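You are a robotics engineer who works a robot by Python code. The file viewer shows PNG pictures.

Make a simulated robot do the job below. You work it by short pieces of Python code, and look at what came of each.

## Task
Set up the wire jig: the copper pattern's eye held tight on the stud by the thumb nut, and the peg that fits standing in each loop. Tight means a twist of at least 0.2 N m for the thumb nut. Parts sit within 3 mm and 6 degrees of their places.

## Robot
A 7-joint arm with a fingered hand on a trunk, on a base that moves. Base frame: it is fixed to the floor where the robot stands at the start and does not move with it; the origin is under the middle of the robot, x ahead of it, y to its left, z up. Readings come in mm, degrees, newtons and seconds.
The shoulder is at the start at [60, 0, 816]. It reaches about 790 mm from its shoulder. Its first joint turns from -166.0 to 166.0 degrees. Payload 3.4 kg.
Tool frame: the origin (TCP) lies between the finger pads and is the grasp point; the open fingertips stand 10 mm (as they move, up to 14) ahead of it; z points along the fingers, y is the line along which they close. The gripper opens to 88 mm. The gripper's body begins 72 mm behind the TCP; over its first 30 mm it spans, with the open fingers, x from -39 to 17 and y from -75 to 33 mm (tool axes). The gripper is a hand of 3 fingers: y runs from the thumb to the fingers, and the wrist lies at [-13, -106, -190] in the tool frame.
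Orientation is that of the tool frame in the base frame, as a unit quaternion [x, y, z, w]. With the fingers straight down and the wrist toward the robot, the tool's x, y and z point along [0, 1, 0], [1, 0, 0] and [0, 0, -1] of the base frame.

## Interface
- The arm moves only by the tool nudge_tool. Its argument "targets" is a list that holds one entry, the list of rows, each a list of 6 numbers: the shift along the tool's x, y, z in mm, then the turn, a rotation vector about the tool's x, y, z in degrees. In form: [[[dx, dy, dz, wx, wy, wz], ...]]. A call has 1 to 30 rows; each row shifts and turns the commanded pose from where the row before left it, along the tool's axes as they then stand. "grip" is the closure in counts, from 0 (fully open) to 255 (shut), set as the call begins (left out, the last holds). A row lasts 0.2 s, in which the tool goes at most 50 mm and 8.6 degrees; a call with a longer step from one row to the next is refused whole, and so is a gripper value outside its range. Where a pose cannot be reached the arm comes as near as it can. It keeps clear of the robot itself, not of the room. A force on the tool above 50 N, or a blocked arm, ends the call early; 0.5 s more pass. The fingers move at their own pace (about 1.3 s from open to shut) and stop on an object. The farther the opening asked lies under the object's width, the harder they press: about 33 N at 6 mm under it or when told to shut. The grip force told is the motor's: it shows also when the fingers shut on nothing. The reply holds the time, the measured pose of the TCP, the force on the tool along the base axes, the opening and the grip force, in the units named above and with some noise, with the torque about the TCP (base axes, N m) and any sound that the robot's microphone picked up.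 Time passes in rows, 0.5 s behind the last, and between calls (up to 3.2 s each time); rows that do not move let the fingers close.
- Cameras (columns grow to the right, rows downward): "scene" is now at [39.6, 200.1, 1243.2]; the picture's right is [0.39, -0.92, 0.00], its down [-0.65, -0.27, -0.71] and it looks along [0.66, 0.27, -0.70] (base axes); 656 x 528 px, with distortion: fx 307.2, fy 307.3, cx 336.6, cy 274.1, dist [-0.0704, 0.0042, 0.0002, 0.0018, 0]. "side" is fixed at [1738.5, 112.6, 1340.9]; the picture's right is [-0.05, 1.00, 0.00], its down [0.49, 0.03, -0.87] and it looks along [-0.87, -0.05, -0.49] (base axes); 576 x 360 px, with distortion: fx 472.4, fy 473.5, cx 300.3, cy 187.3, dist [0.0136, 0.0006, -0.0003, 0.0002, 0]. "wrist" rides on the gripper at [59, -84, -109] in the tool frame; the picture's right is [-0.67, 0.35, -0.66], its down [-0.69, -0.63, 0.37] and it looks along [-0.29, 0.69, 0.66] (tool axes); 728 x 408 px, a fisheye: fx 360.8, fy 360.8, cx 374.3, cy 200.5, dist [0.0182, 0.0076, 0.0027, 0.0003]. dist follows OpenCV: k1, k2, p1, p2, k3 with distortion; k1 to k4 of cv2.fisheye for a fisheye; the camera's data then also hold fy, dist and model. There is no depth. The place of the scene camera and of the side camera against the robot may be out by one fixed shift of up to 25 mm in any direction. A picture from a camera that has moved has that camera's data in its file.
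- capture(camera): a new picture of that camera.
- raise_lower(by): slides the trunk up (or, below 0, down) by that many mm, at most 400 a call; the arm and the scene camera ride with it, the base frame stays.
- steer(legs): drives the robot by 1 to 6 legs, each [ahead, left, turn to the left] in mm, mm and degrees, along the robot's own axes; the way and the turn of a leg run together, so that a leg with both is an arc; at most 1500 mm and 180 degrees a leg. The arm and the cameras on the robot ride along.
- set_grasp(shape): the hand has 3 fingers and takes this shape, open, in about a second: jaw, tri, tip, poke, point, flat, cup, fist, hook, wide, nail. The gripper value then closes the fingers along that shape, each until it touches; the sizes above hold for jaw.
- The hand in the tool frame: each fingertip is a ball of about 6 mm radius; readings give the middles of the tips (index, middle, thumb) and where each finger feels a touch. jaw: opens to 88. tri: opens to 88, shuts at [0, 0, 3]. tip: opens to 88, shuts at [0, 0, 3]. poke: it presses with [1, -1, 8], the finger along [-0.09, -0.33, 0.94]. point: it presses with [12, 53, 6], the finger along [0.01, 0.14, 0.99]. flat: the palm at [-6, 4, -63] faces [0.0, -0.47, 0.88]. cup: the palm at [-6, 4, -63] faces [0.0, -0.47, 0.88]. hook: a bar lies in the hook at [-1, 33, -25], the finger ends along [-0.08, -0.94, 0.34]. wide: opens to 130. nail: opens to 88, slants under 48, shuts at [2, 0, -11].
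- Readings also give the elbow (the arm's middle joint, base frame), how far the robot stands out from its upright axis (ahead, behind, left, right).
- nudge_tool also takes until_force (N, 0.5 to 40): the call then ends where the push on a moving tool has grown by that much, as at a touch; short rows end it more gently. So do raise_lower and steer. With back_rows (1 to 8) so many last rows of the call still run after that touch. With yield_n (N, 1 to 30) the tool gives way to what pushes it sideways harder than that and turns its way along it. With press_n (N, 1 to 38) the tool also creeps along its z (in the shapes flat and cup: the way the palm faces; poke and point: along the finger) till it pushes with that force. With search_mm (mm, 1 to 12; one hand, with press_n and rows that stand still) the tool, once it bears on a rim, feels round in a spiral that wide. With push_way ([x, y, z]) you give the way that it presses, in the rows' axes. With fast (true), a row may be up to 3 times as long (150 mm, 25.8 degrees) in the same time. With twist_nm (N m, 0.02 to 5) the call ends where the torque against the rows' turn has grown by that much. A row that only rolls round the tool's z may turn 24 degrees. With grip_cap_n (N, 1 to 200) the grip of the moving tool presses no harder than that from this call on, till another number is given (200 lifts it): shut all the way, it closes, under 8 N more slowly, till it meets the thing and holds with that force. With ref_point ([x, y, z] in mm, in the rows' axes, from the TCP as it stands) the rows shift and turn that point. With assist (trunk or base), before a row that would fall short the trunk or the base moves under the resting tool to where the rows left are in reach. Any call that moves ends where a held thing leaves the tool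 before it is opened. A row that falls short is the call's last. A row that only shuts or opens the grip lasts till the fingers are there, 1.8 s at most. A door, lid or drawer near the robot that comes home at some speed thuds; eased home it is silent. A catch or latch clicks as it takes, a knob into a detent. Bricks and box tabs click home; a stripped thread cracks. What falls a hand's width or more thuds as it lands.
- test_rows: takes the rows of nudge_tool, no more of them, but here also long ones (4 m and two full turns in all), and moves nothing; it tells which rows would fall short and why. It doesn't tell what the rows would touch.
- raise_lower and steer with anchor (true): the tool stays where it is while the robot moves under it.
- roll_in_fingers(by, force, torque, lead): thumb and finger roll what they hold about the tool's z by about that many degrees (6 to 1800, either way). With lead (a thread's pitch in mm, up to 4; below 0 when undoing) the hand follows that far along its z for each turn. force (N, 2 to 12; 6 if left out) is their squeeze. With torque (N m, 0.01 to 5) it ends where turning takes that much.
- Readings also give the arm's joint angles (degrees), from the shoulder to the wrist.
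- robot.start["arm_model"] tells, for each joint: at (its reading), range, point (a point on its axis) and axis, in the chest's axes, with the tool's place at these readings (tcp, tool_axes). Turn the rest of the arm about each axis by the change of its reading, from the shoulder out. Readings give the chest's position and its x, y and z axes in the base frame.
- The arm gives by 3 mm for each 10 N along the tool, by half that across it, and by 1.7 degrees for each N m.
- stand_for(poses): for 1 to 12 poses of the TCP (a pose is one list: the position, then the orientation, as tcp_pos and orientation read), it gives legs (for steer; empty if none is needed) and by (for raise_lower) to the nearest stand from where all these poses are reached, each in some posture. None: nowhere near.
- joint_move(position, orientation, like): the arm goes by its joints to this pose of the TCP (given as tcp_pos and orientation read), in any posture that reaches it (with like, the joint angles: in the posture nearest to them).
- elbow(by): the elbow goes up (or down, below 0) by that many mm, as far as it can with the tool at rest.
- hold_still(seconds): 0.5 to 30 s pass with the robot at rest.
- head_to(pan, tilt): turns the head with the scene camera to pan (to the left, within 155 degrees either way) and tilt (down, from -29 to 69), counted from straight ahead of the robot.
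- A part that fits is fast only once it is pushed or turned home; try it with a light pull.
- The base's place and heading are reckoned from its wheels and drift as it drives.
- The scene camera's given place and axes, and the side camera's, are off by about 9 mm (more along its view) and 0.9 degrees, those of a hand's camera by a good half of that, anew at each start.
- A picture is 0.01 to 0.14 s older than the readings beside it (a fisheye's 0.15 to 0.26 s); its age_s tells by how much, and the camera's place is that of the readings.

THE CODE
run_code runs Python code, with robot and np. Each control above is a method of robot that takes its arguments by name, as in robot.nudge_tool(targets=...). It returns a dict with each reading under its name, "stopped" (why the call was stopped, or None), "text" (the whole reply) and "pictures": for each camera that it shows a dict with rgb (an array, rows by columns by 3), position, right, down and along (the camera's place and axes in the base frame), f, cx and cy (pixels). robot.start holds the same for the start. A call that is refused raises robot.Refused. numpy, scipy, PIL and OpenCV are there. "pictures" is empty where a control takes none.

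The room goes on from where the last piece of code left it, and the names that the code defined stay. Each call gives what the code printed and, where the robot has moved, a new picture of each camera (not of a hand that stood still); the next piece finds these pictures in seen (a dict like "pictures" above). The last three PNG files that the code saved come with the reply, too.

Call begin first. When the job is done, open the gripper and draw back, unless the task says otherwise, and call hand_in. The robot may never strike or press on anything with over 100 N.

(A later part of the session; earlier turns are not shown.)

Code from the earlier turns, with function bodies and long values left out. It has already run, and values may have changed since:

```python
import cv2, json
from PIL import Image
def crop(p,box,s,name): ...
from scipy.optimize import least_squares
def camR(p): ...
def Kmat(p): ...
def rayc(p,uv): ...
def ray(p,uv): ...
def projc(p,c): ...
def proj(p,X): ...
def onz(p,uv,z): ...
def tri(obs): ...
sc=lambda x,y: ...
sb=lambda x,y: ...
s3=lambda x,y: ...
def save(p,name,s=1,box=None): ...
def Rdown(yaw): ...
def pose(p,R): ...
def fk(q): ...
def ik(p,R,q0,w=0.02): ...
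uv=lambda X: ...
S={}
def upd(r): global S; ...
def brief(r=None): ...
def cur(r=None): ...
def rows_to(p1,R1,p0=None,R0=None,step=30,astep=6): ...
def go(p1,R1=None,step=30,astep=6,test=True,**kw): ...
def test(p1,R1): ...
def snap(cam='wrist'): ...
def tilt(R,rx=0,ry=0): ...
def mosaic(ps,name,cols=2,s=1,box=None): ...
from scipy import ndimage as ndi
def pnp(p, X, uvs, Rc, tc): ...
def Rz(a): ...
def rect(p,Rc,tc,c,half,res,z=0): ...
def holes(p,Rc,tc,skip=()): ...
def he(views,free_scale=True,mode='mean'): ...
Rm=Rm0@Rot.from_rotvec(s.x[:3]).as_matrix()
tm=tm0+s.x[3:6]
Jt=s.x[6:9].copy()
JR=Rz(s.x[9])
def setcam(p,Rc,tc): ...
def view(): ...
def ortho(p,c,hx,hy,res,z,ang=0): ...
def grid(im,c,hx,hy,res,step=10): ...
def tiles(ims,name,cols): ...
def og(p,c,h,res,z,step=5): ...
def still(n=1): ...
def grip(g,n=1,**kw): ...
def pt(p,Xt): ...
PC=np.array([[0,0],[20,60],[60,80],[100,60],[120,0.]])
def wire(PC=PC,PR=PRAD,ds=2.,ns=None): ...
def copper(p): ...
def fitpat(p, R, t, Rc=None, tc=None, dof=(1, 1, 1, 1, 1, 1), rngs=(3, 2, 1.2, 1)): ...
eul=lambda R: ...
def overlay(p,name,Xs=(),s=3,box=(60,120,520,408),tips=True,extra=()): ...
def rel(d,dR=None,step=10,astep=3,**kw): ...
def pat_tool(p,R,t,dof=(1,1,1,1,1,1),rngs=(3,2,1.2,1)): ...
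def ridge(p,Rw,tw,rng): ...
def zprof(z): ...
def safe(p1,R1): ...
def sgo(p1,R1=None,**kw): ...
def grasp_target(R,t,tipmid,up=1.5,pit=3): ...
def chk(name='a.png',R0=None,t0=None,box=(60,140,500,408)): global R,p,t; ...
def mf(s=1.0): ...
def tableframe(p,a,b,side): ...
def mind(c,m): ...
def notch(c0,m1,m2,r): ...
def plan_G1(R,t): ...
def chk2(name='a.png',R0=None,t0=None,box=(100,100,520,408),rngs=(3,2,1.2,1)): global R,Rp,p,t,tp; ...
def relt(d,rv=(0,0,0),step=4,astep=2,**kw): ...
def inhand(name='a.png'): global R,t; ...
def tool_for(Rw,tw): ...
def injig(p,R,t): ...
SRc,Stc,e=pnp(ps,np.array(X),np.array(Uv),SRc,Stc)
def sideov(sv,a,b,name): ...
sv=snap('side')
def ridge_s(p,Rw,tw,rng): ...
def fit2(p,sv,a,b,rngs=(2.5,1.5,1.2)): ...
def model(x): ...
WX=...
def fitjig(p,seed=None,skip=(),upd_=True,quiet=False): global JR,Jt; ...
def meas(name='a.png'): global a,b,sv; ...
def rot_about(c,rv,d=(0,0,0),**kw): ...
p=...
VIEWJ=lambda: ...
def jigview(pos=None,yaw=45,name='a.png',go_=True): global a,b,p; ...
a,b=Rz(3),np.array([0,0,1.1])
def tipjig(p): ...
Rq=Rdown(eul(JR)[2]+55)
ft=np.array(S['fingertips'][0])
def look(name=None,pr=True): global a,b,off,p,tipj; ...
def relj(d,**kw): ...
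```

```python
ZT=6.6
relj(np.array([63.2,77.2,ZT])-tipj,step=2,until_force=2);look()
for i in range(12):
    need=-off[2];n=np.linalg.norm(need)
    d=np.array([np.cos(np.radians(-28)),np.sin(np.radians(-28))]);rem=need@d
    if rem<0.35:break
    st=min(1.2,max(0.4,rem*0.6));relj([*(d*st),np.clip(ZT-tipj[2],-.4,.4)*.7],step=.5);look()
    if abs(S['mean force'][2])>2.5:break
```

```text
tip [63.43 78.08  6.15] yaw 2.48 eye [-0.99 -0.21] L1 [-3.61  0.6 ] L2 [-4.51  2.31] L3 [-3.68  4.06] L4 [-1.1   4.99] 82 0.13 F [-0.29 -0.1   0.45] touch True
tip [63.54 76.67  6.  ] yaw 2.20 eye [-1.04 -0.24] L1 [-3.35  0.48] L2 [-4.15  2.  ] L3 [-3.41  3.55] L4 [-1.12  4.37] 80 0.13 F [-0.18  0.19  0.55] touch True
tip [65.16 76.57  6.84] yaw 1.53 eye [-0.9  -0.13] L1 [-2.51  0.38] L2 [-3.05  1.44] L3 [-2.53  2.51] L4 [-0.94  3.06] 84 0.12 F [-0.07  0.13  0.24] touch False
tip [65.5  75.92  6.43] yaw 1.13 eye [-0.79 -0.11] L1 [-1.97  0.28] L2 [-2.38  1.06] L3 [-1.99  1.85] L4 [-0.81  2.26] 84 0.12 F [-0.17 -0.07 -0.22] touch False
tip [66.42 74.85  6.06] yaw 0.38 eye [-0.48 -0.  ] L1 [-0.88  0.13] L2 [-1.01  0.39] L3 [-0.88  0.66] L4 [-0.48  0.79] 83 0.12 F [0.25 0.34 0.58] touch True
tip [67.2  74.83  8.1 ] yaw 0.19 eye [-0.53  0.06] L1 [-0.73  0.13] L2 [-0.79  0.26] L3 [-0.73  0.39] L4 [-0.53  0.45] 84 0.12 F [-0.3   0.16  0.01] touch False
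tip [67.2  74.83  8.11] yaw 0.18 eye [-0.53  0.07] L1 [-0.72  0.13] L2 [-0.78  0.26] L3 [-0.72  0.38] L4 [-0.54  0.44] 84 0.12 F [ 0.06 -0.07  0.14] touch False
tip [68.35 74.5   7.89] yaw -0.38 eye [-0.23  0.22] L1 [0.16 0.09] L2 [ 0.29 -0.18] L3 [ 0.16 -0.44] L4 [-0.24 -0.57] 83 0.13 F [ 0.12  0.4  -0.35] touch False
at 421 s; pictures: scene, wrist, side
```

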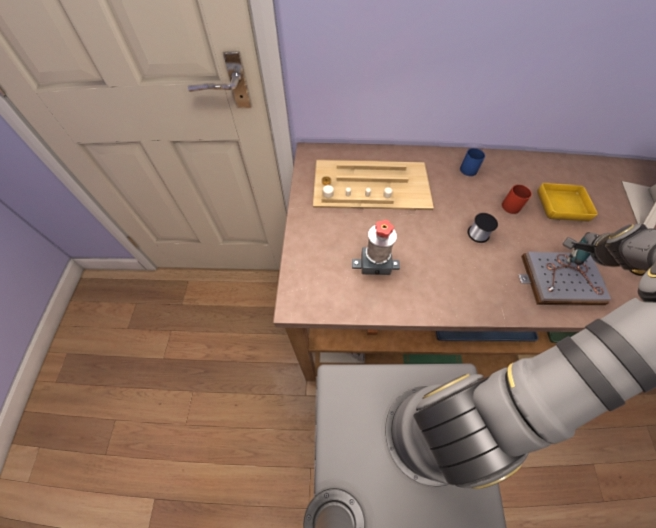

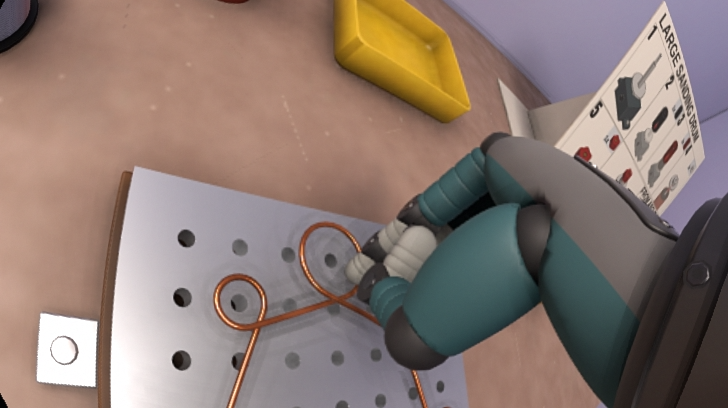

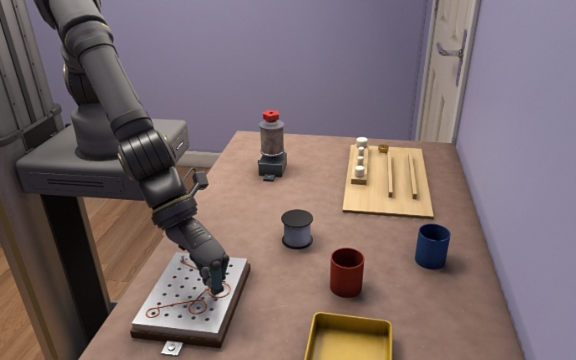

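```python
relj((-4,2.5,0.5),step=1);relj((0,0,30),step=6)
upd(robot.set_grasp(shape='tip'))
jigview();brief()
```

```text
jig: holes 25 rms 0.12 at [1151.72 -152.57  846.09] [-0.15  0.14 -9.56]
  flat: yaw -0.42 n 163 0.1 offsets [[-0.26, 0.28], [0.18, 0.13], [0.33, -0.16], [0.18, -0.45], [-0.26, -0.6]] | free: [-0.31  0.3   1.09] [-0.14 -0.15 -0.45] 0.09
stop None | tcp [1231.0, -162.1, 920.7] F [-0.4, 0.4, -0.7] M [0.02, 0.02, 0.01] w 83.3 gf 0.1 q [73.5, 23.2, 16.4, 105.6, 9.2, 15.9, -22.0]
at 427 s; pictures: scene, wrist, side, a.png
```

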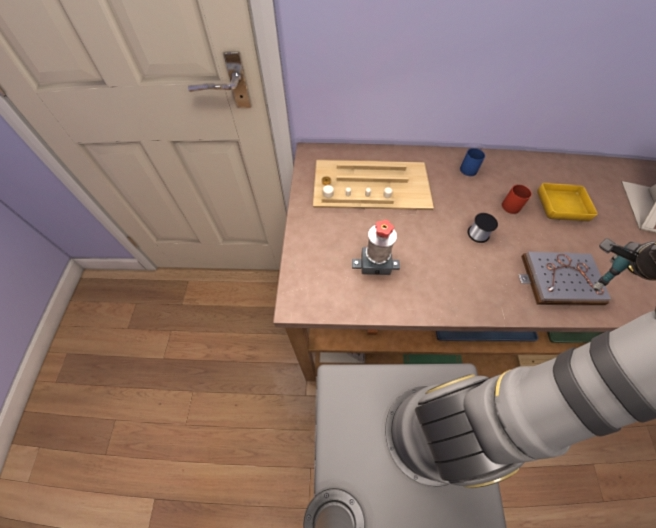

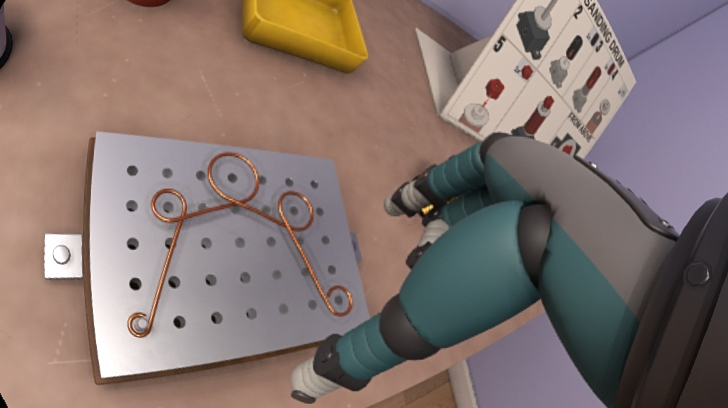

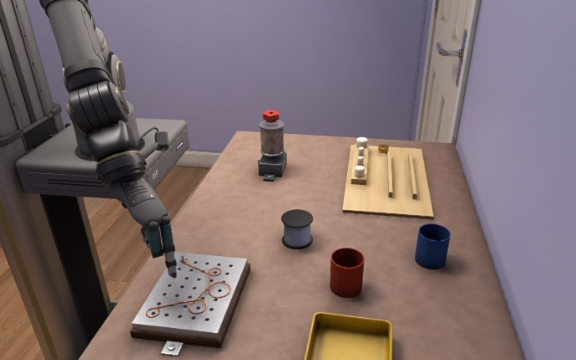

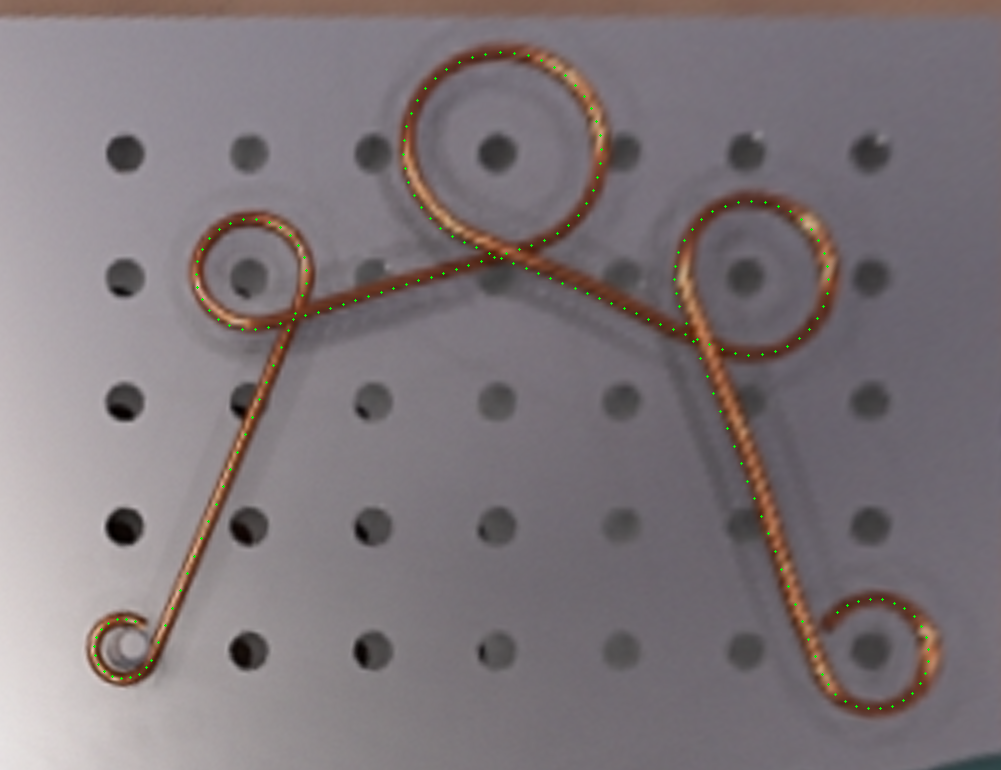

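```python
AJ,BJ=a.copy(),b.copy()
def to_tray(pos,yaw):
    p0,_=cur();sgo((p0[0],p0[1],1040));sgo((950,130,1060),Rdown(75));sgo((pos[0],pos[1],1000),Rdown(yaw));sgo(pos,Rdown(yaw),step=20)
to_tray((790,225,925),90);NV=[view()]
for pos,yaw in [((730,255,900),100),((690,215,905),105),((860,200,915),85)]:
    sgo(pos,Rdown(yaw),step=20);NV.append(view())
mosaic(NV,'a.png');brief()
```

```text
stop None | tcp [860.9, 200.4, 913.6] F [-0.3, 0.0, 0.8] M [0.03, 0.02, 0.02] w 83.2 gf 0.0 q [17.6, 43.7, 24.6, 76.6, -25.8, 27.4, 11.3]
at 442 s; pictures: scene, wrist, side, a.png
```

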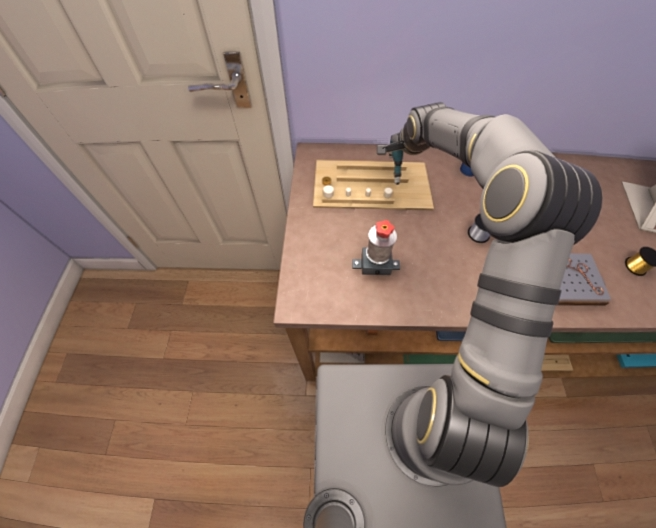

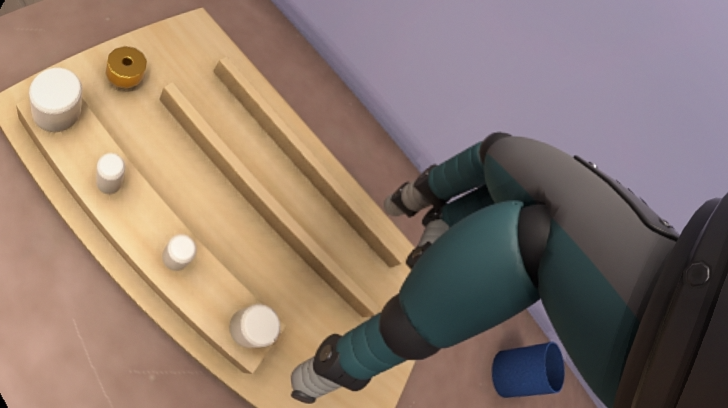

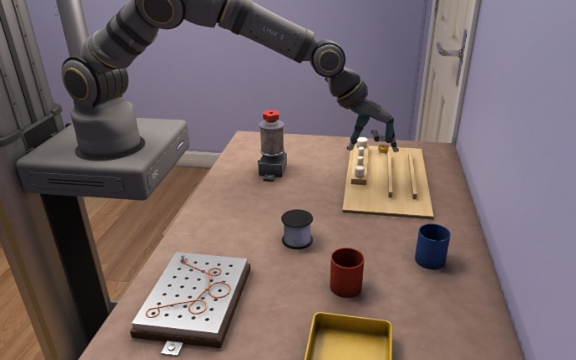

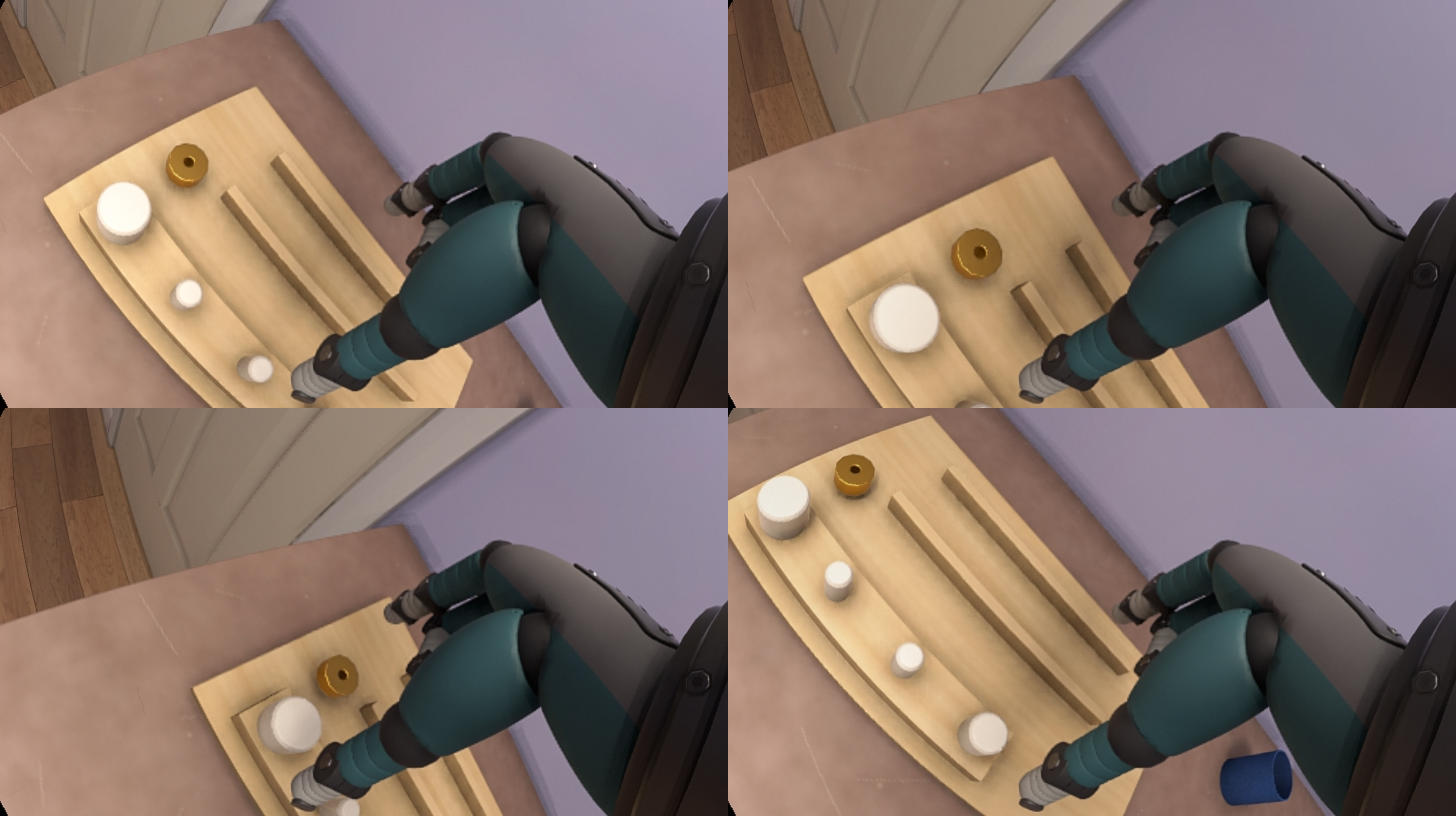

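```python
from scipy.spatial import ConvexHull
def cylpts(r,h,ch=1.0,n=72):
    an=np.linspace(0,2*np.pi,n,endpoint=False);c=np.c_[np.cos(an),np.sin(an)]
    return np.concatenate([np.c_[c*rr,np.full(n,z)] for rr,z in((r-ch,0),(r,-ch),(r,-h+ch),(r-ch,-h))])
def sil(p,Rc,tc,c,A,r,h,ch=1.0):
    # outline samples as (index a, index b, weight) of the model points
    U=projc(p,(cylpts(r,h,ch)@A.T+c-tc)@Rc);v=ConvexHull(U).vertices;out=[]
    for i,j in zip(v,np.roll(v,-1)):
        d=U[j]-U[i];Ln=np.linalg.norm(d)
        for w in (np.arange(max(1,int(Ln/1.5)))+.5)/max(1,int(Ln/1.5)):out.append((i,j,w,*(U[i]+w*d),d[1]/Ln,-d[0]/Ln))
    return np.array(out)
def feat(p,kind):
    a=np.asarray(p['rgb']).astype(np.float32);s=a.sum(2)+30
    if kind=='peg':return (a[...,2]-a[...,0])/s*6          # white is bluer than wood
    if kind=='nut':return (a[...,0]+a[...,1]-2*a[...,2])/s*2.5   # brass is more yellow
    if kind=='dark':return -np.log(s)
    if kind=='bright':return np.log(s)*2
def edges(F,u,n,rng,thr=.03):
    s=np.arange(-rng,rng+.01,.1);v=u[:,None,:]+s[None,:,None]*n[:,None,:];pr=ndi.map_coordinates(F,[v[...,1],v[...,0]],order=3,mode='nearest')
    g=-np.gradient(ndi.gaussian_filter1d(pr,4,axis=1,mode='nearest'),axis=1)*10;j=g.argmax(1);ok=(g.max(1)>thr)&(j>2)&(j<len(s)-3)&(u[:,0]>3)&(u[:,1]>3)&(u[:,1]<404)
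    return u+s[j,None]*n,ok
def fitcyl(views,c,r,h,kind,free=(1,1,1,1,1),rngs=(5,3,2,1.5),sig=.6,A=np.eye(3),cams=None,hole=None,mask=None,ch=1.0):
    cams=cams or [(camR(p),p['position']) for p in views];x=np.r_[c,r,h].astype(float);free=np.array(free,bool);D=np.zeros((len(views),3));Fs=[feat(p,kind) for p in views]
    an=np.linspace(0,2*np.pi,24,endpoint=False);HC=np.c_[np.cos(an),np.sin(an),0*an]
    for rng in rngs:
        ob=[]
        for p,(Rc,tc),d,F in zip(views,cams,D,Fs):
            o=sil(p,Rc,tc+d,x[:3],A,x[3],x[4],ch);u,ok=edges(F,o[:,3:5],o[:,5:7],rng)
            if mask is not None:ok&=mask(p,u)
            hb=None
            if hole:
                uh=projc(p,(HC*hole@A.T+x[:3]-A[:,2]*.7-tc-d)@Rc);nh=uh-uh.mean(0);nh/=np.linalg.norm(nh,axis=1)[:,None];u2,ok2=edges(feat(p,'dark'),uh,nh,min(rng,3),.08);hb=(u2[ok2],nh[ok2],ok2)
            ob.append((o[ok],u[ok],hb))
        def f(y):
            z=x.copy();z[free]=y[:free.sum()];DD=y[free.sum():].reshape(-1,3);res=[]
            for p,(Rc,tc),d,(o,u,hb) in zip(views,cams,DD,ob):
                U=projc(p,(cylpts(z[3],z[4],ch)@A.T+z[:3]-tc-d)@Rc);m=U[o[:,0].astype(int)]*(1-o[:,2:3])+U[o[:,1].astype(int)]*o[:,2:3]
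                res.append(((m-u)*o[:,5:7]).sum(1))
                if hb is not None and len(hb[0])>8:
                    e=((projc(p,(HC*hole@A.T+z[:3]-A[:,2]*.7-tc-d)@Rc)[hb[2]]-hb[0])*hb[1]).sum(1);res.append(e-np.median(e))
            f.e=np.concatenate(res);return np.r_[f.e,DD.ravel()/sig*1.0]
        s=least_squares(f,np.r_[x[free],D.ravel()],loss='soft_l1',f_scale=.4);f(s.x);x[free]=s.x[:free.sum()];D=s.x[free.sum():].reshape(-1,3)
    return x,dict(n=len(f.e),med=float(np.median(abs(f.e)).round(2)),D=D,ob=ob)
def cylov(p,x,Rc=None,tc=None,A=np.eye(3),half=45,s=5,ob=None,ch=1.0):
    if Rc is None:Rc,tc=camR(p),p['position']
    c=np.round(projc(p,(x[:3]-A[:,2]*x[4]/2-tc)@Rc)[0]).astype(int);M=np.array([[s,0,(half-c[0]+.5)*s-.5],[0,s,(half-c[1]+.5)*s-.5]],float)
    im=cv2.warpAffine(np.asarray(p['rgb']).astype(np.uint8),M,(2*half*s,2*half*s),flags=cv2.INTER_CUBIC);g=lambda u:tuple(np.round(M@np.r_[u,1]).astype(int).tolist())
    for u in sil(p,Rc,tc,x[:3],A,x[3],x[4],ch)[::2,3:5]:cv2.circle(im,g(u),1,(0,200,0),-1)
    for u in projc(p,(cylpts(x[3],x[4],ch)[:72:3]@A.T+x[:3]-tc)@Rc):cv2.circle(im,g(u),1,(0,0,255),-1)
    cv2.circle(im,g(projc(p,(x[:3]-tc)@Rc)[0]),2,(255,0,0),-1)
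    return im
X,e=tri([(NV[0],(189,161)),(NV[1],(252,252)),(NV[2],(342,267)),(NV[3],(127,61))]);print(X,e)
NUT,inf=fitcyl(NV,X,12.5,11,'nut',hole=3.3);print('nut',NUT,inf['n'],inf['med'],inf['D'])
ims=[cylov(q,NUT,camR(q),q['position']+d,half=35) for q,d in zip(NV,inf['D'])]
PEG={}
for k,d,r_ in [('A',{0:(123,207),1:(178,316),2:(296,316),3:(55,90)},14),('B',{0:(188,293),3:(110,166)},7),('C',{0:(260,369),3:(181,249)},7),('D',{3:(260,326)},10.5)]:
    X=tri([(NV[i],u) for i,u in d.items()])[0] if len(d)>1 else onz(NV[3],[d[3]],PEG['C'][2])[0]
    vs=[NV[i] for i in d];PEG[k],inf=fitcyl(vs,X,r_,18,'peg',free=(1,1,len(d)>1,1,1));print(k,X,PEG[k],inf['n'],inf['med'])
    ims.append(cylov(vs[-1],PEG[k],camR(vs[-1]),vs[-1]['position']+inf['D'][-1],half=35))
tiles(ims,'a.png',4)
```

```text
[697.35 254.84 843.55] [0.6626227876604524, 0.9142200508782579, 0.12604230947441125, 0.8050834703119729]
nut [697.16 254.39 844.94  12.45  10.87] 425 0.2 [[ 0.11  0.37  0.07]
 [-0.36 -0.1  -0.47]
 [ 0.2  -0.2  -0.09]
 [-0.1   0.02  1.1 ]]
A [695.04 200.58 859.71] [695.29 200.44 861.8   13.91  18.02] 355 0.2
B [746.21 191.51 859.77] [746.42 191.7  861.19   6.83  17.66] 172 0.22
C [797.67 183.01 860.38] [797.67 183.14 862.66   6.69  18.65] 174 0.21
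D [848.26 173.92 862.66] [848.61 174.74 862.66  10.4   17.39] 87 0.2
at 442 s; pictures: a.png
```

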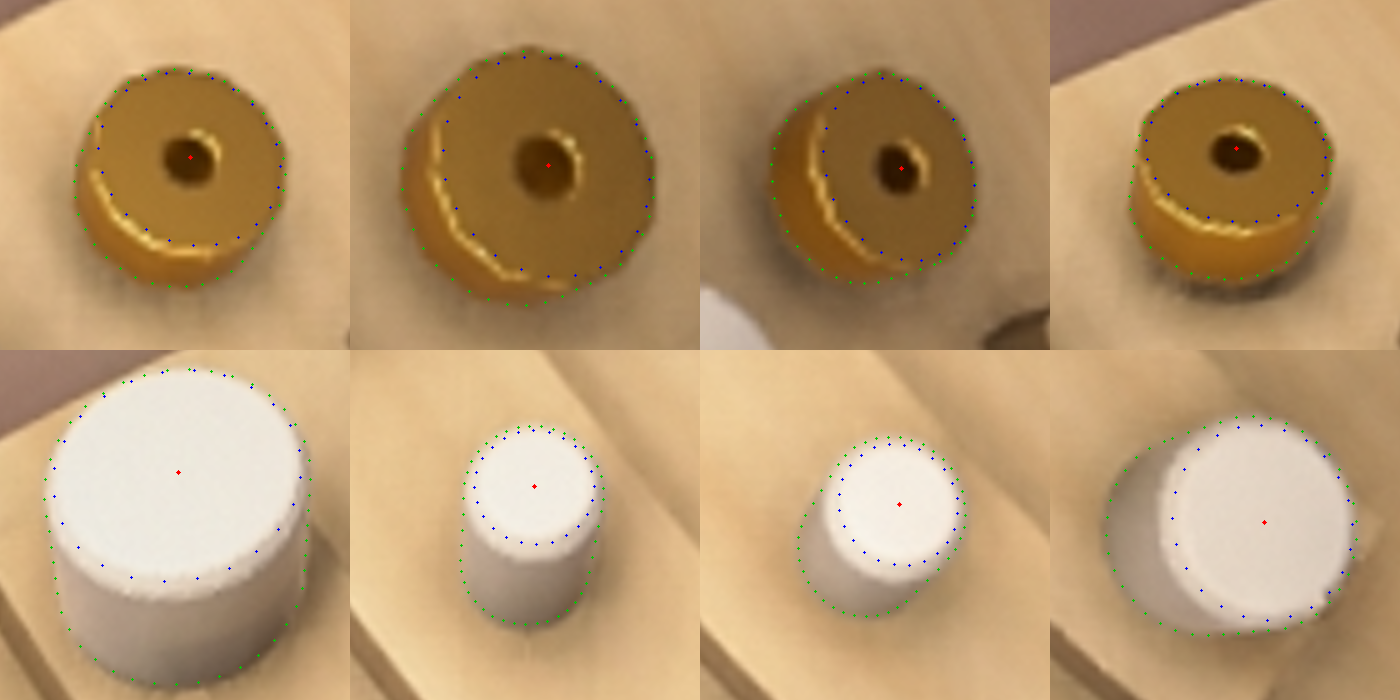

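```python
grip(146,8);print(S['fingertips'],S['grip_width'])
Rq=Rdown(110);g=NUT[:3]+[0,0,-5.3]-Rq@[0.3,-0.3,3.0];safe(g,Rq)
sgo(g+[0,0,70],Rq,step=20);sgo(g+[0,0,22],Rq,step=12)
def nomask(p,u):
    # leave out outline points next to the fingers
    a_=np.asarray(p['rgb']).astype(float);ok=np.ones(len(u),bool)
    for f in (p['S']['fingertips'][0],p['S']['fingertips'][2]):
        f=np.array(f);ok&=np.linalg.norm(u-pt(p,f)[0],axis=1)>8.3*360.8/np.linalg.norm(f-tm)
    th=np.array(p['S']['fingertips'][2]);ix=np.array(p['S']['fingertips'][0])
    for A_,B_,r_ in ((th,th+[0,-9,-19],9.5),(th+[0,-9,-19],th+[0,-16,-48],10),(ix,ix+[0,10,-16],8.3)):
        for w in np.linspace(0,1,10):
            f=A_+w*(B_-A_);ok&=np.linalg.norm(u-pt(p,f)[0],axis=1)>r_*360.8/np.linalg.norm(f-tm)
    return ok
def seecyl(X,kind,free=(1,1,0,0,0),name='a.png',rngs=(6,4,2,1.5)):
    global p
    p=view();x,inf=fitcyl([p],X[:3],X[3],X[4],kind,free=free,sig=1e-3,hole=3.3 if kind=='nut' else None,mask=nomask,rngs=rngs)
    print('  at',x,'n',inf['n'],inf['med'],'| top in tool',p['R'].T@(x[:3]-p['tcp']),'tips',S['fingertips'][::2],'w',S['grip_width'],'gf',S['gripper_force'],'touch',S.get('touch'),'F',S.get('mean force'))
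    im=cylov(p,x,half=70,s=5)
    if name:Image.fromarray(im).save(name)
    return x
x=seecyl(NUT,'nut');x2=seecyl(NUT,'nut',free=(1,1,1,0,0));brief()
```

```text
[[-0.2, 25.0, 2.9], [-6.7, -2.8, -39.1], [-0.4, -24.5, 3.0]] 36.9
  at [696.62 253.26 844.94  12.45  10.87] n 94 0.27 | top in tool [ 4.05 -0.86 21.85] tips [[-0.2, 25.0, 2.9], [-0.4, -24.5, 3.0]] w 36.9 gf 0.0 touch None F [0.15, 0.46, 0.11]
  at [696.69 253.77 844.19  12.45  10.87] n 94 0.25 | top in tool [ 3.76 -0.42 22.65] tips [[-0.2, 25.0, 2.9], [-0.4, -24.5, 3.0]] w 36.9 gf 0.3 touch None F [0.42, 0.06, 0.04]
stop None | tcp [700.6, 254.4, 866.6] F [-0.5, -0.5, 0.3] M [0.0, 0.02, -0.02] w 36.9 gf 0.3 q [2.3, 65.6, 32.8, 49.9, -26.7, 34.3, -7.5]
at 449 s; pictures: scene, wrist, side, a.png
```

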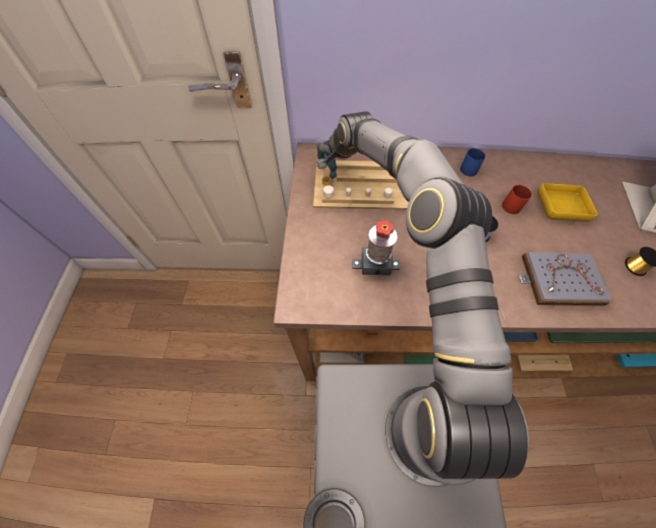

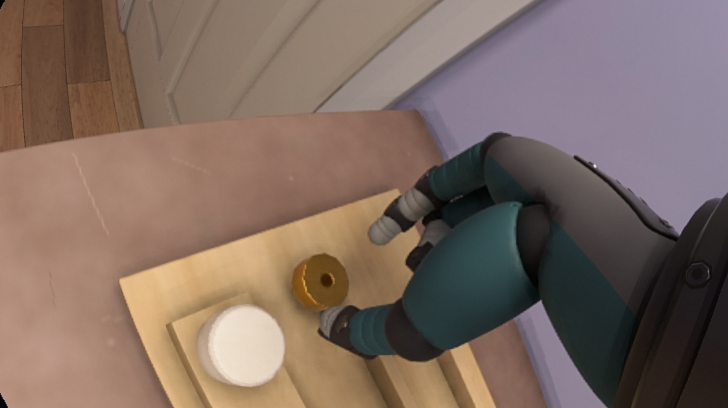

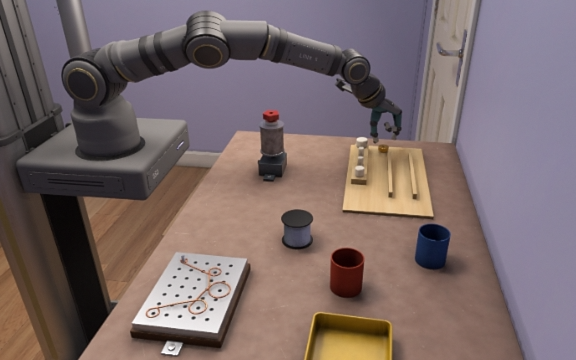

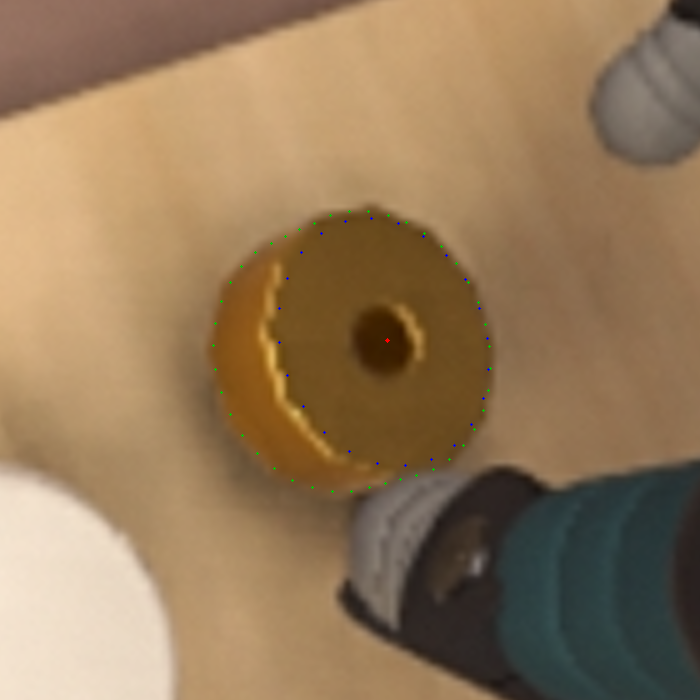

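```python
relt((3.7,-0.3,8));x=seecyl(NUT,'nut',name=None);d=p['R'].T@(x[:3]-p['tcp'])-[0.2,-0.3,-2.6]
relt(d,step=3,until_force=2.5);x=seecyl(NUT,'nut');x2=seecyl(NUT,'nut',free=(1,1,1,0,0));brief()
```

```text
at [696.06 253.54 844.94  12.45  10.87] n 90 0.29 | top in tool [-0.48 -0.48 13.46] tips [[-0.2, 25.0, 2.9], [-0.4, -24.5, 3.0]] w 36.9 gf 0.1 touch None F [-0.13, 0.36, -0.24]
  at [696.84 253.64 844.94  12.45  10.87] n 104 0.29 | top in tool [ 1.08 -0.18 -3.46] tips [[-0.2, 25.0, 2.9], [-0.4, -24.5, 3.0]] w 36.9 gf 0.1 touch None F [0.04, 0.25, -0.2]
  at [697.07 254.41 844.04  12.45  10.87] n 104 0.3 | top in tool [ 0.57  0.44 -2.46] tips [[-0.2, 25.0, 2.9], [-0.4, -24.5, 3.0]] w 36.9 gf 0.0 touch None F [0.24, -0.06, -0.35]
stop None | tcp [697.6, 253.9, 841.2] F [-0.3, -0.6, -0.6] M [0.02, -0.02, 0.0] w 36.9 gf 0.0 q [1.7, 67.7, 31.7, 50.8, -27.0, 31.3, -7.0]
at 454 s; pictures: scene, wrist, side, a.png
```

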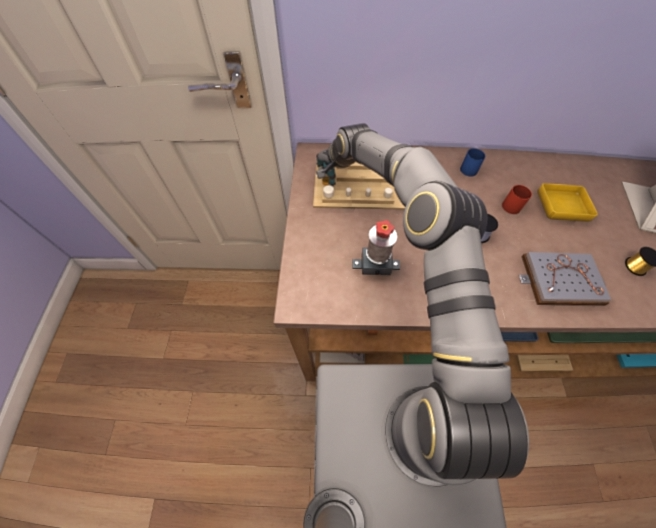

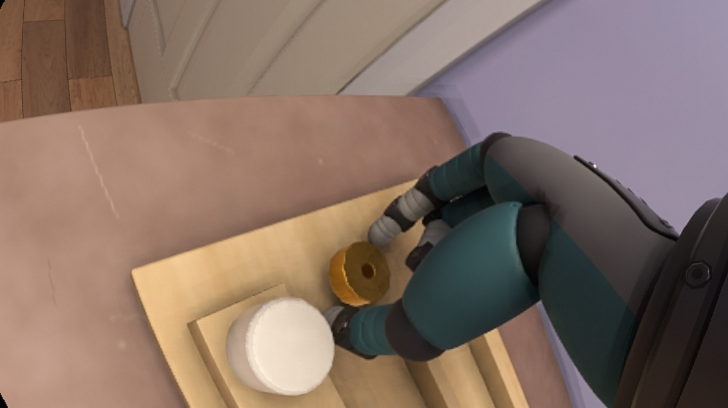

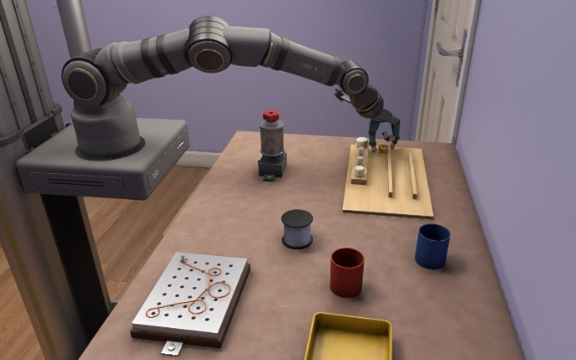

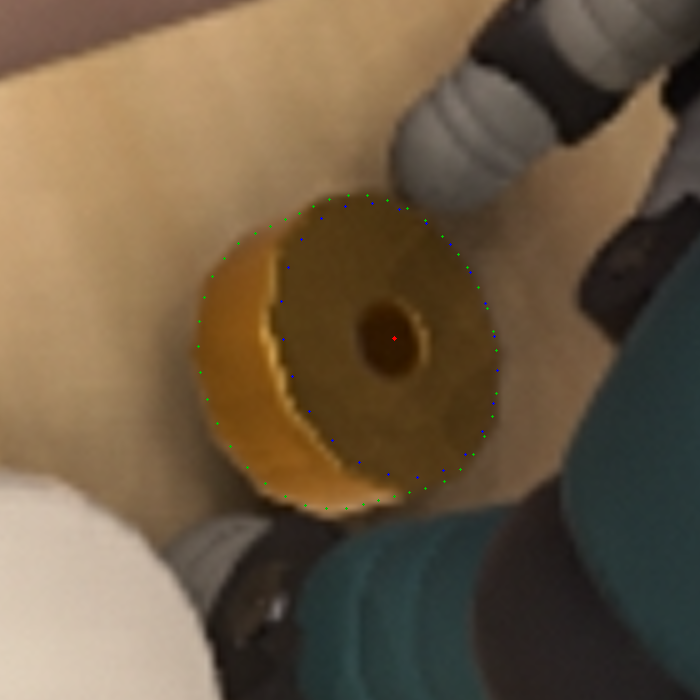

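```python
grip(168,2,grip_cap_n=6);grip(215,6,grip_cap_n=6);x=seecyl(x2,'nut',free=(1,1,1,0,0),name=None)
relt((0,0,-25),step=4);x[2]+=25;x=seecyl(x,'nut',free=(1,1,1,0,0))
upd(robot.hold_still(seconds=3));x=seecyl(x,'nut',free=(1,1,1,0,0));brief()
save(snap('side'),'b.png',10,(350,100,430,180))
```

```text
at [697.19 254.35 844.17  12.45  10.87] n 65 0.23 | top in tool [ 0.52  0.37 -2.7 ] tips [[0.5, 16.6, 2.7], [-0.7, -15.7, 1.5]] w 20.6 gf 5.6 touch [[0.1, 13.4, 4.0], None, [1.0, -11.3, 2.6]] F [0.06, -0.19, 0.44]
  at [697.67 254.82 871.06  12.45  10.87] n 66 0.23 | top in tool [ 0.72  0.34 -2.93] tips [[0.5, 16.6, 2.7], [-0.7, -15.7, 1.5]] w 20.6 gf 6.2 touch [[0.7, 13.2, 3.3], None, [1.4, -12.5, 2.4]] F [-0.26, -0.31, -0.64]
  at [697.67 254.81 871.06  12.45  10.87] n 66 0.2 | top in tool [ 0.73  0.33 -2.93] tips [[0.5, 16.6, 2.7], [-0.7, -15.7, 1.5]] w 20.6 gf 6.2 touch [[0.3, 12.5, 2.5], None, [1.6, -11.9, 2.2]] F [-0.21, 0.19, -0.46]
stop None | tcp [698.2, 255.0, 867.7] F [0.4, 0.3, -0.1] M [0.03, 0.01, 0.03] w 20.6 gf 6.2 q [3.0, 65.3, 34.7, 50.7, -29.3, 34.7, -5.9]
at 462 s; pictures: scene, wrist, side, a.png, b.png
```

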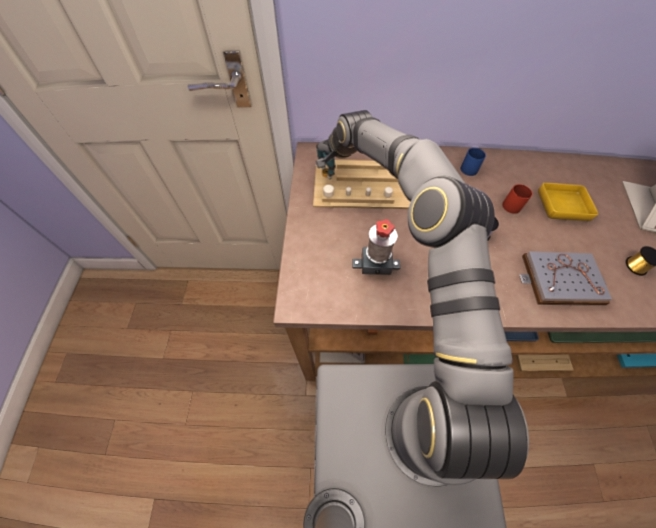

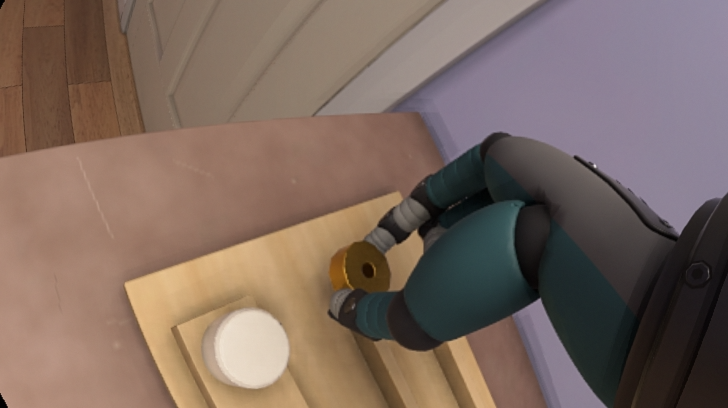

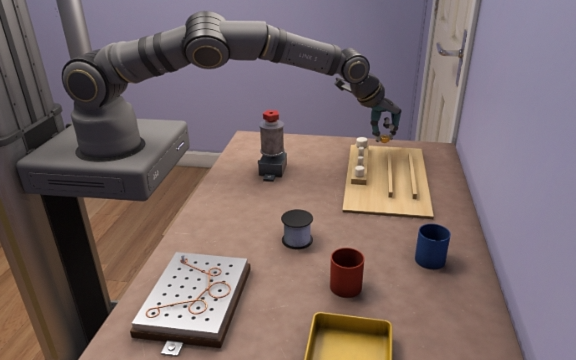

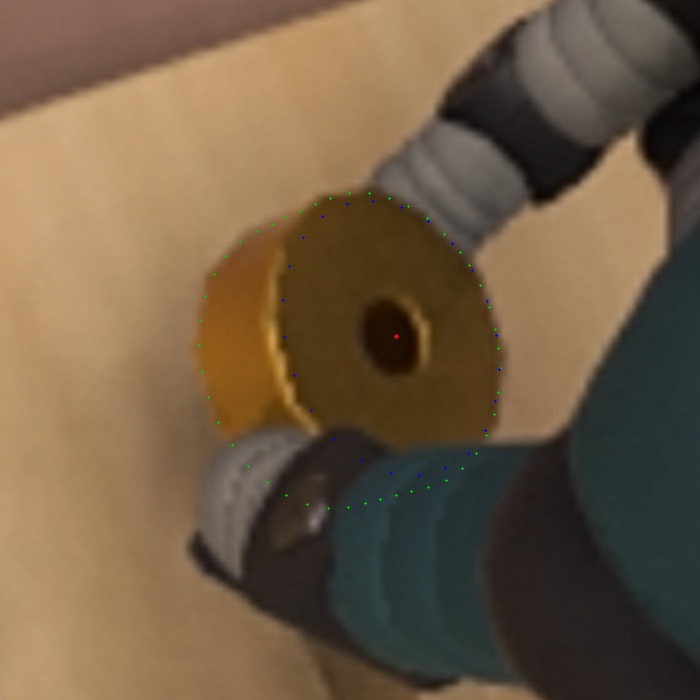

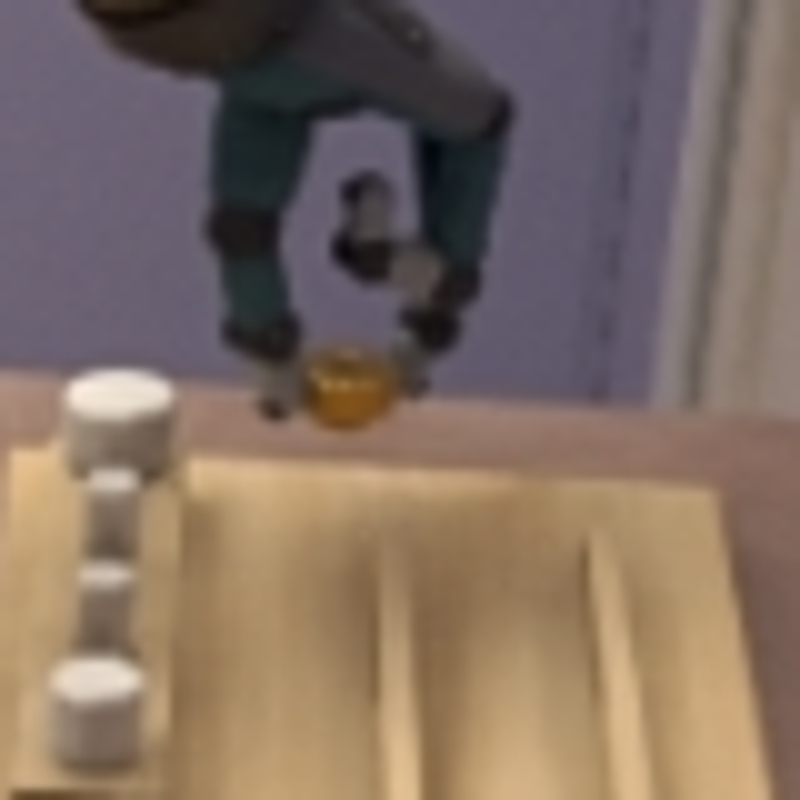

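```python
NT=p['R'].T@(x[:3]-p['tcp'])
def to_jig(pos,yaw):
    p0,R0=cur();rel((0,-20,50),step=12);sgo((p0[0]+20,p0[1]-50,1020),step=25);sgo((950,120,1060),Rdown(80),step=25)
    Rq=Rdown(eul(JR)[2]+yaw);sgo(Jt+JR@[pos[0],pos[1],150],Rq,step=25);sgo(Jt+JR@pos,Rq,step=15)
to_jig([0,0,45],70);brief()
def held(X,Tt,kind,name='a.png',h=None):
    # the held cylinder, fitted in the tool frame, and its place in the jig frame
    global p,sv,cj,Aj
    p=view();fitjig(p,quiet=True)
    A=np.diag([1.,-1,-1]);x,inf=fitcyl([p],Tt,X[3],X[4],kind,free=(1,1,1,0,0),sig=1e-3,A=A,cams=[(Rm,tm)],hole=3.3 if kind=='nut' else None,mask=nomask,rngs=(4,2,1.5))
    M=p['Rc']@Rm.T;cj=M@(x[:3]-tm)+p['tc'];Aj=M@A
    print('  top in tool',x[:3],inf['n'],inf['med'],'| top in jig',cj,'tool axis',Aj[:,2].round(3).tolist(),'w',S['grip_width'],'gf',S['gripper_force'],'F',S.get('mean force'))
    sv=snap('side');im1=cylov(p,x,Rm,tm,A,half=70,s=5);im2=cylov(sv,np.r_[cj,X[3],X[4]],SRc,Stc,Aj,half=29,s=12)
    if name:tiles([im1,im2],name,2)
    return x[:3]
NT=held(NUT,NT,'nut');print(S['text'])
```

```text
stop None | tcp [1150.1, -152.7, 890.4] F [0.7, -0.2, -1.1] M [-0.01, -0.04, 0.0] w 19.8 gf 6.4 q [92.0, 22.2, 36.3, 118.5, 36.2, 17.1, -72.3]
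  top in tool [ 0.47  0.01 -2.27] 65 0.2 | top in jig [-1.56  0.39 45.8 ] tool axis [0.001, -0.005, 1.0] w 19.8 gf 6.4 F [-0.12, -0.19, -0.41]
clock: 474.2
tcp_pos: [1149.9, -152.5, 890.6]
orientation: [0.256, 0.967, 0.001, -0.002]
force: [0.2, 0.2, -0.5]
mean force: [-0.12, -0.19, -0.41]
moment: [0.02, 0.0, 0.0]
grip_width: 19.8
gripper_force: 6.4
shape: tip
fingertips: [[-0.1, 16.2, 4.1], [-7.5, -1.4, -49.0], [-0.1, -17.3, 2.8]]
touch: [[0.4, 11.6, 2.9], -, [1.1, -12.3, 3.0]]
joint angles: [92.0, 22.2, 36.3, 118.5, 36.2, 17.1, -72.2]
elbow: [911.7, -387.9, 1276.0]
trunk travel left (down, up): [-520.0, 70.0]
robot x, y, heading: [776.0, -446.5, 81.7]
stands out: [383.0, 277.0, 280.0, 360.0]
chest position: [774.8, -445.8, 1046.8]
chest axes: [[0.1443, 0.9895, 0.0006], [-0.9895, 0.1443, 0.0001], [0.0, -0.0006, 1.0]]
head pan, tilt: [-0.1, 60.1]
at 474 s; pictures: scene, wrist, side, a.png
```

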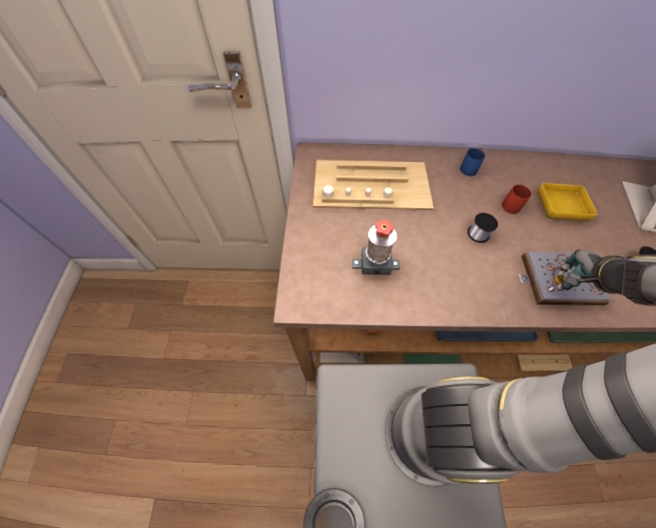

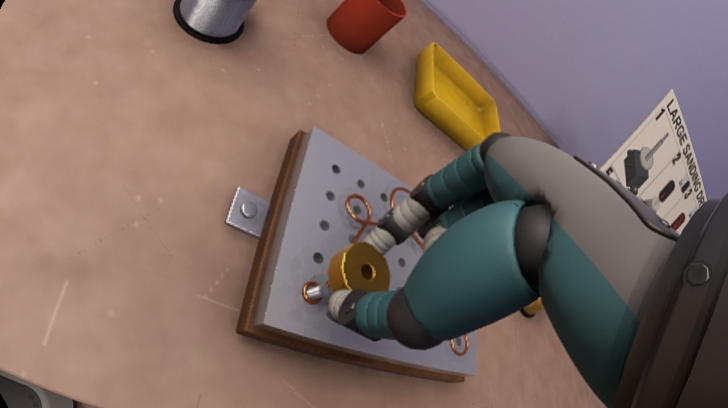

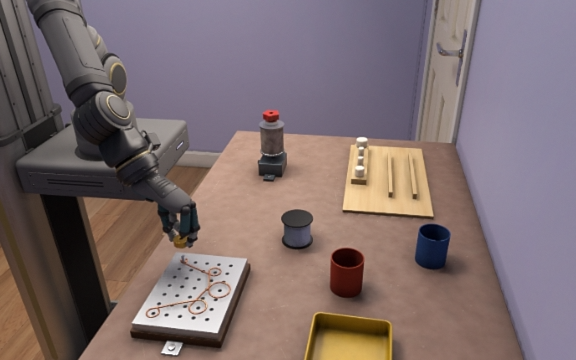

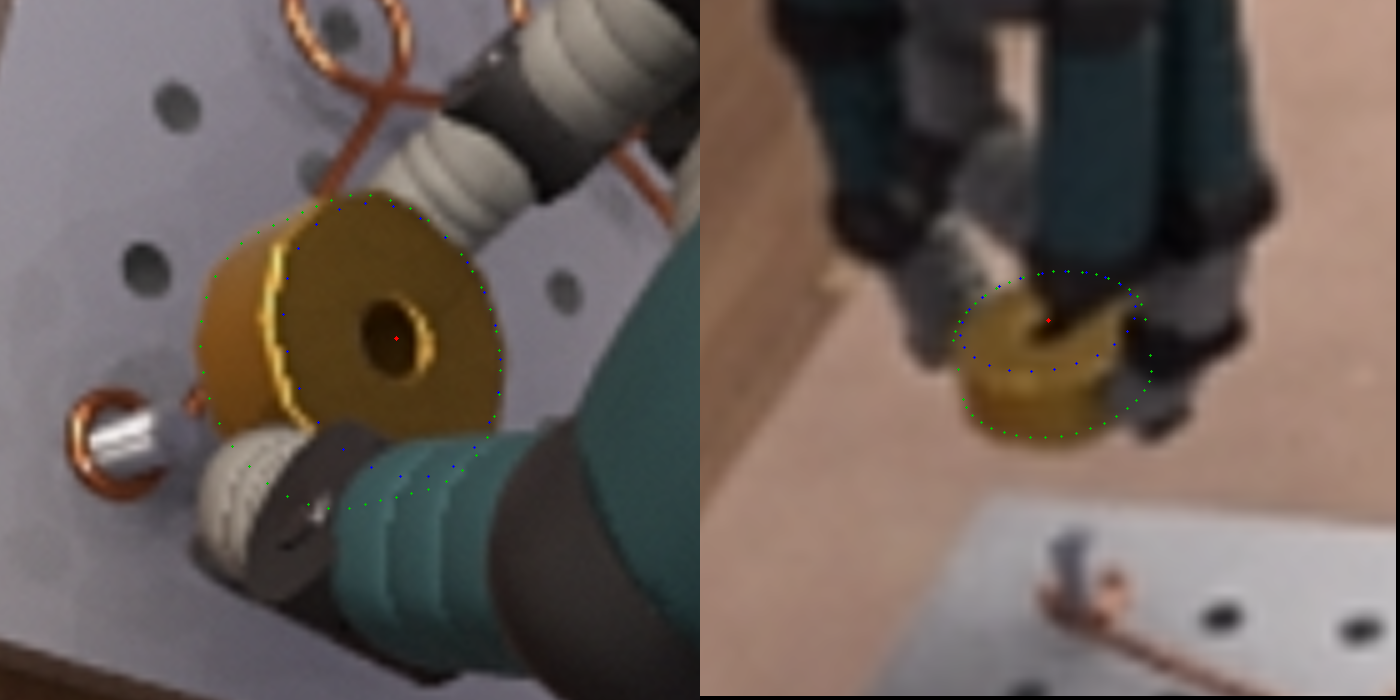

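```python
fitjig(p,upd_=False)
def fingermask(q,u):
    if q['model']=='fisheye':return nomask(q,u)
    # side view: leave out points that the fingers cover
    M=p['Rc']@Rm.T;J=lambda f:M@(np.array(f,float)-tm)+p['tc'];ok=np.ones(len(u),bool);ft=p['S']['fingertips']
    th,ix=np.array(ft[2]),np.array(ft[0]);k=q['f']/np.linalg.norm(J(ix)-Stc)
    for A_,B_,r_ in ((th,th+[0,-9,-19],9),(ix,ix+[0,10,-16],9),(ix+[0,10,-16],ix+[0,16,-40],10),(np.array([-8,-3,-30.]),np.array([-8,25,-24.]),11)):
        for w in np.linspace(0,1,10):ok&=np.linalg.norm(u-projc(q,(J(A_+w*(B_-A_))-Stc)@SRc)[0],axis=1)>r_*k
    return ok
def joint(X,kind,name='a.png'):
    global cj2
    x,inf=fitcyl([p,sv],cj,X[3],X[4],kind,free=(1,1,1,0,0),sig=1e-3,A=Aj,cams=[(p['Rc'],p['tc']),(SRc,Stc)],mask=fingermask,rngs=(3,2,1.5))
    cj2=x[:3];print('  joint top in jig',cj2,[len(o[0]) for o in inf['ob']],inf['med'])
    if name:tiles([cylov(p,x,p['Rc'],p['tc'],Aj,half=70,s=5),cylov(sv,x,SRc,Stc,Aj,half=29,s=12)],name,2)
joint(NUT,'nut')
print('stud top px',projc(p,(np.array([[0,0,0],[0,0,11.5]])-p['tc'])@p['Rc']))
im=cv2.resize(np.asarray(p['rgb']).astype(np.uint8)[150:330,280:420],None,fx=6,fy=6,interpolation=cv2.INTER_CUBIC)
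an=np.linspace(0,2*np.pi,12,endpoint=False)
for i in range(5):
    for j in range(5):
        for z in ([0,11.5] if i==j==0 else [0]):
            for u in projc(p,(np.c_[i*20+3*np.cos(an),j*20+3*np.sin(an),0*an+z]-p['tc'])@p['Rc']):cv2.circle(im,(int((u[0]-280+.5)*6),int((u[1]-150+.5)*6)),1,(0,255,0),-1)
Image.fromarray(im).save('b.png')
```

```text
jig: holes 7 rms 0.11 at [1151.82 -152.55  846.82] [-0.16  0.17 -9.51]
  joint top in jig [-1.24  0.52 45.34] [41, 24] 0.21
stud top px [[311.28 293.49]
 [323.93 289.31]]
at 474 s; pictures: a.png, b.png
```

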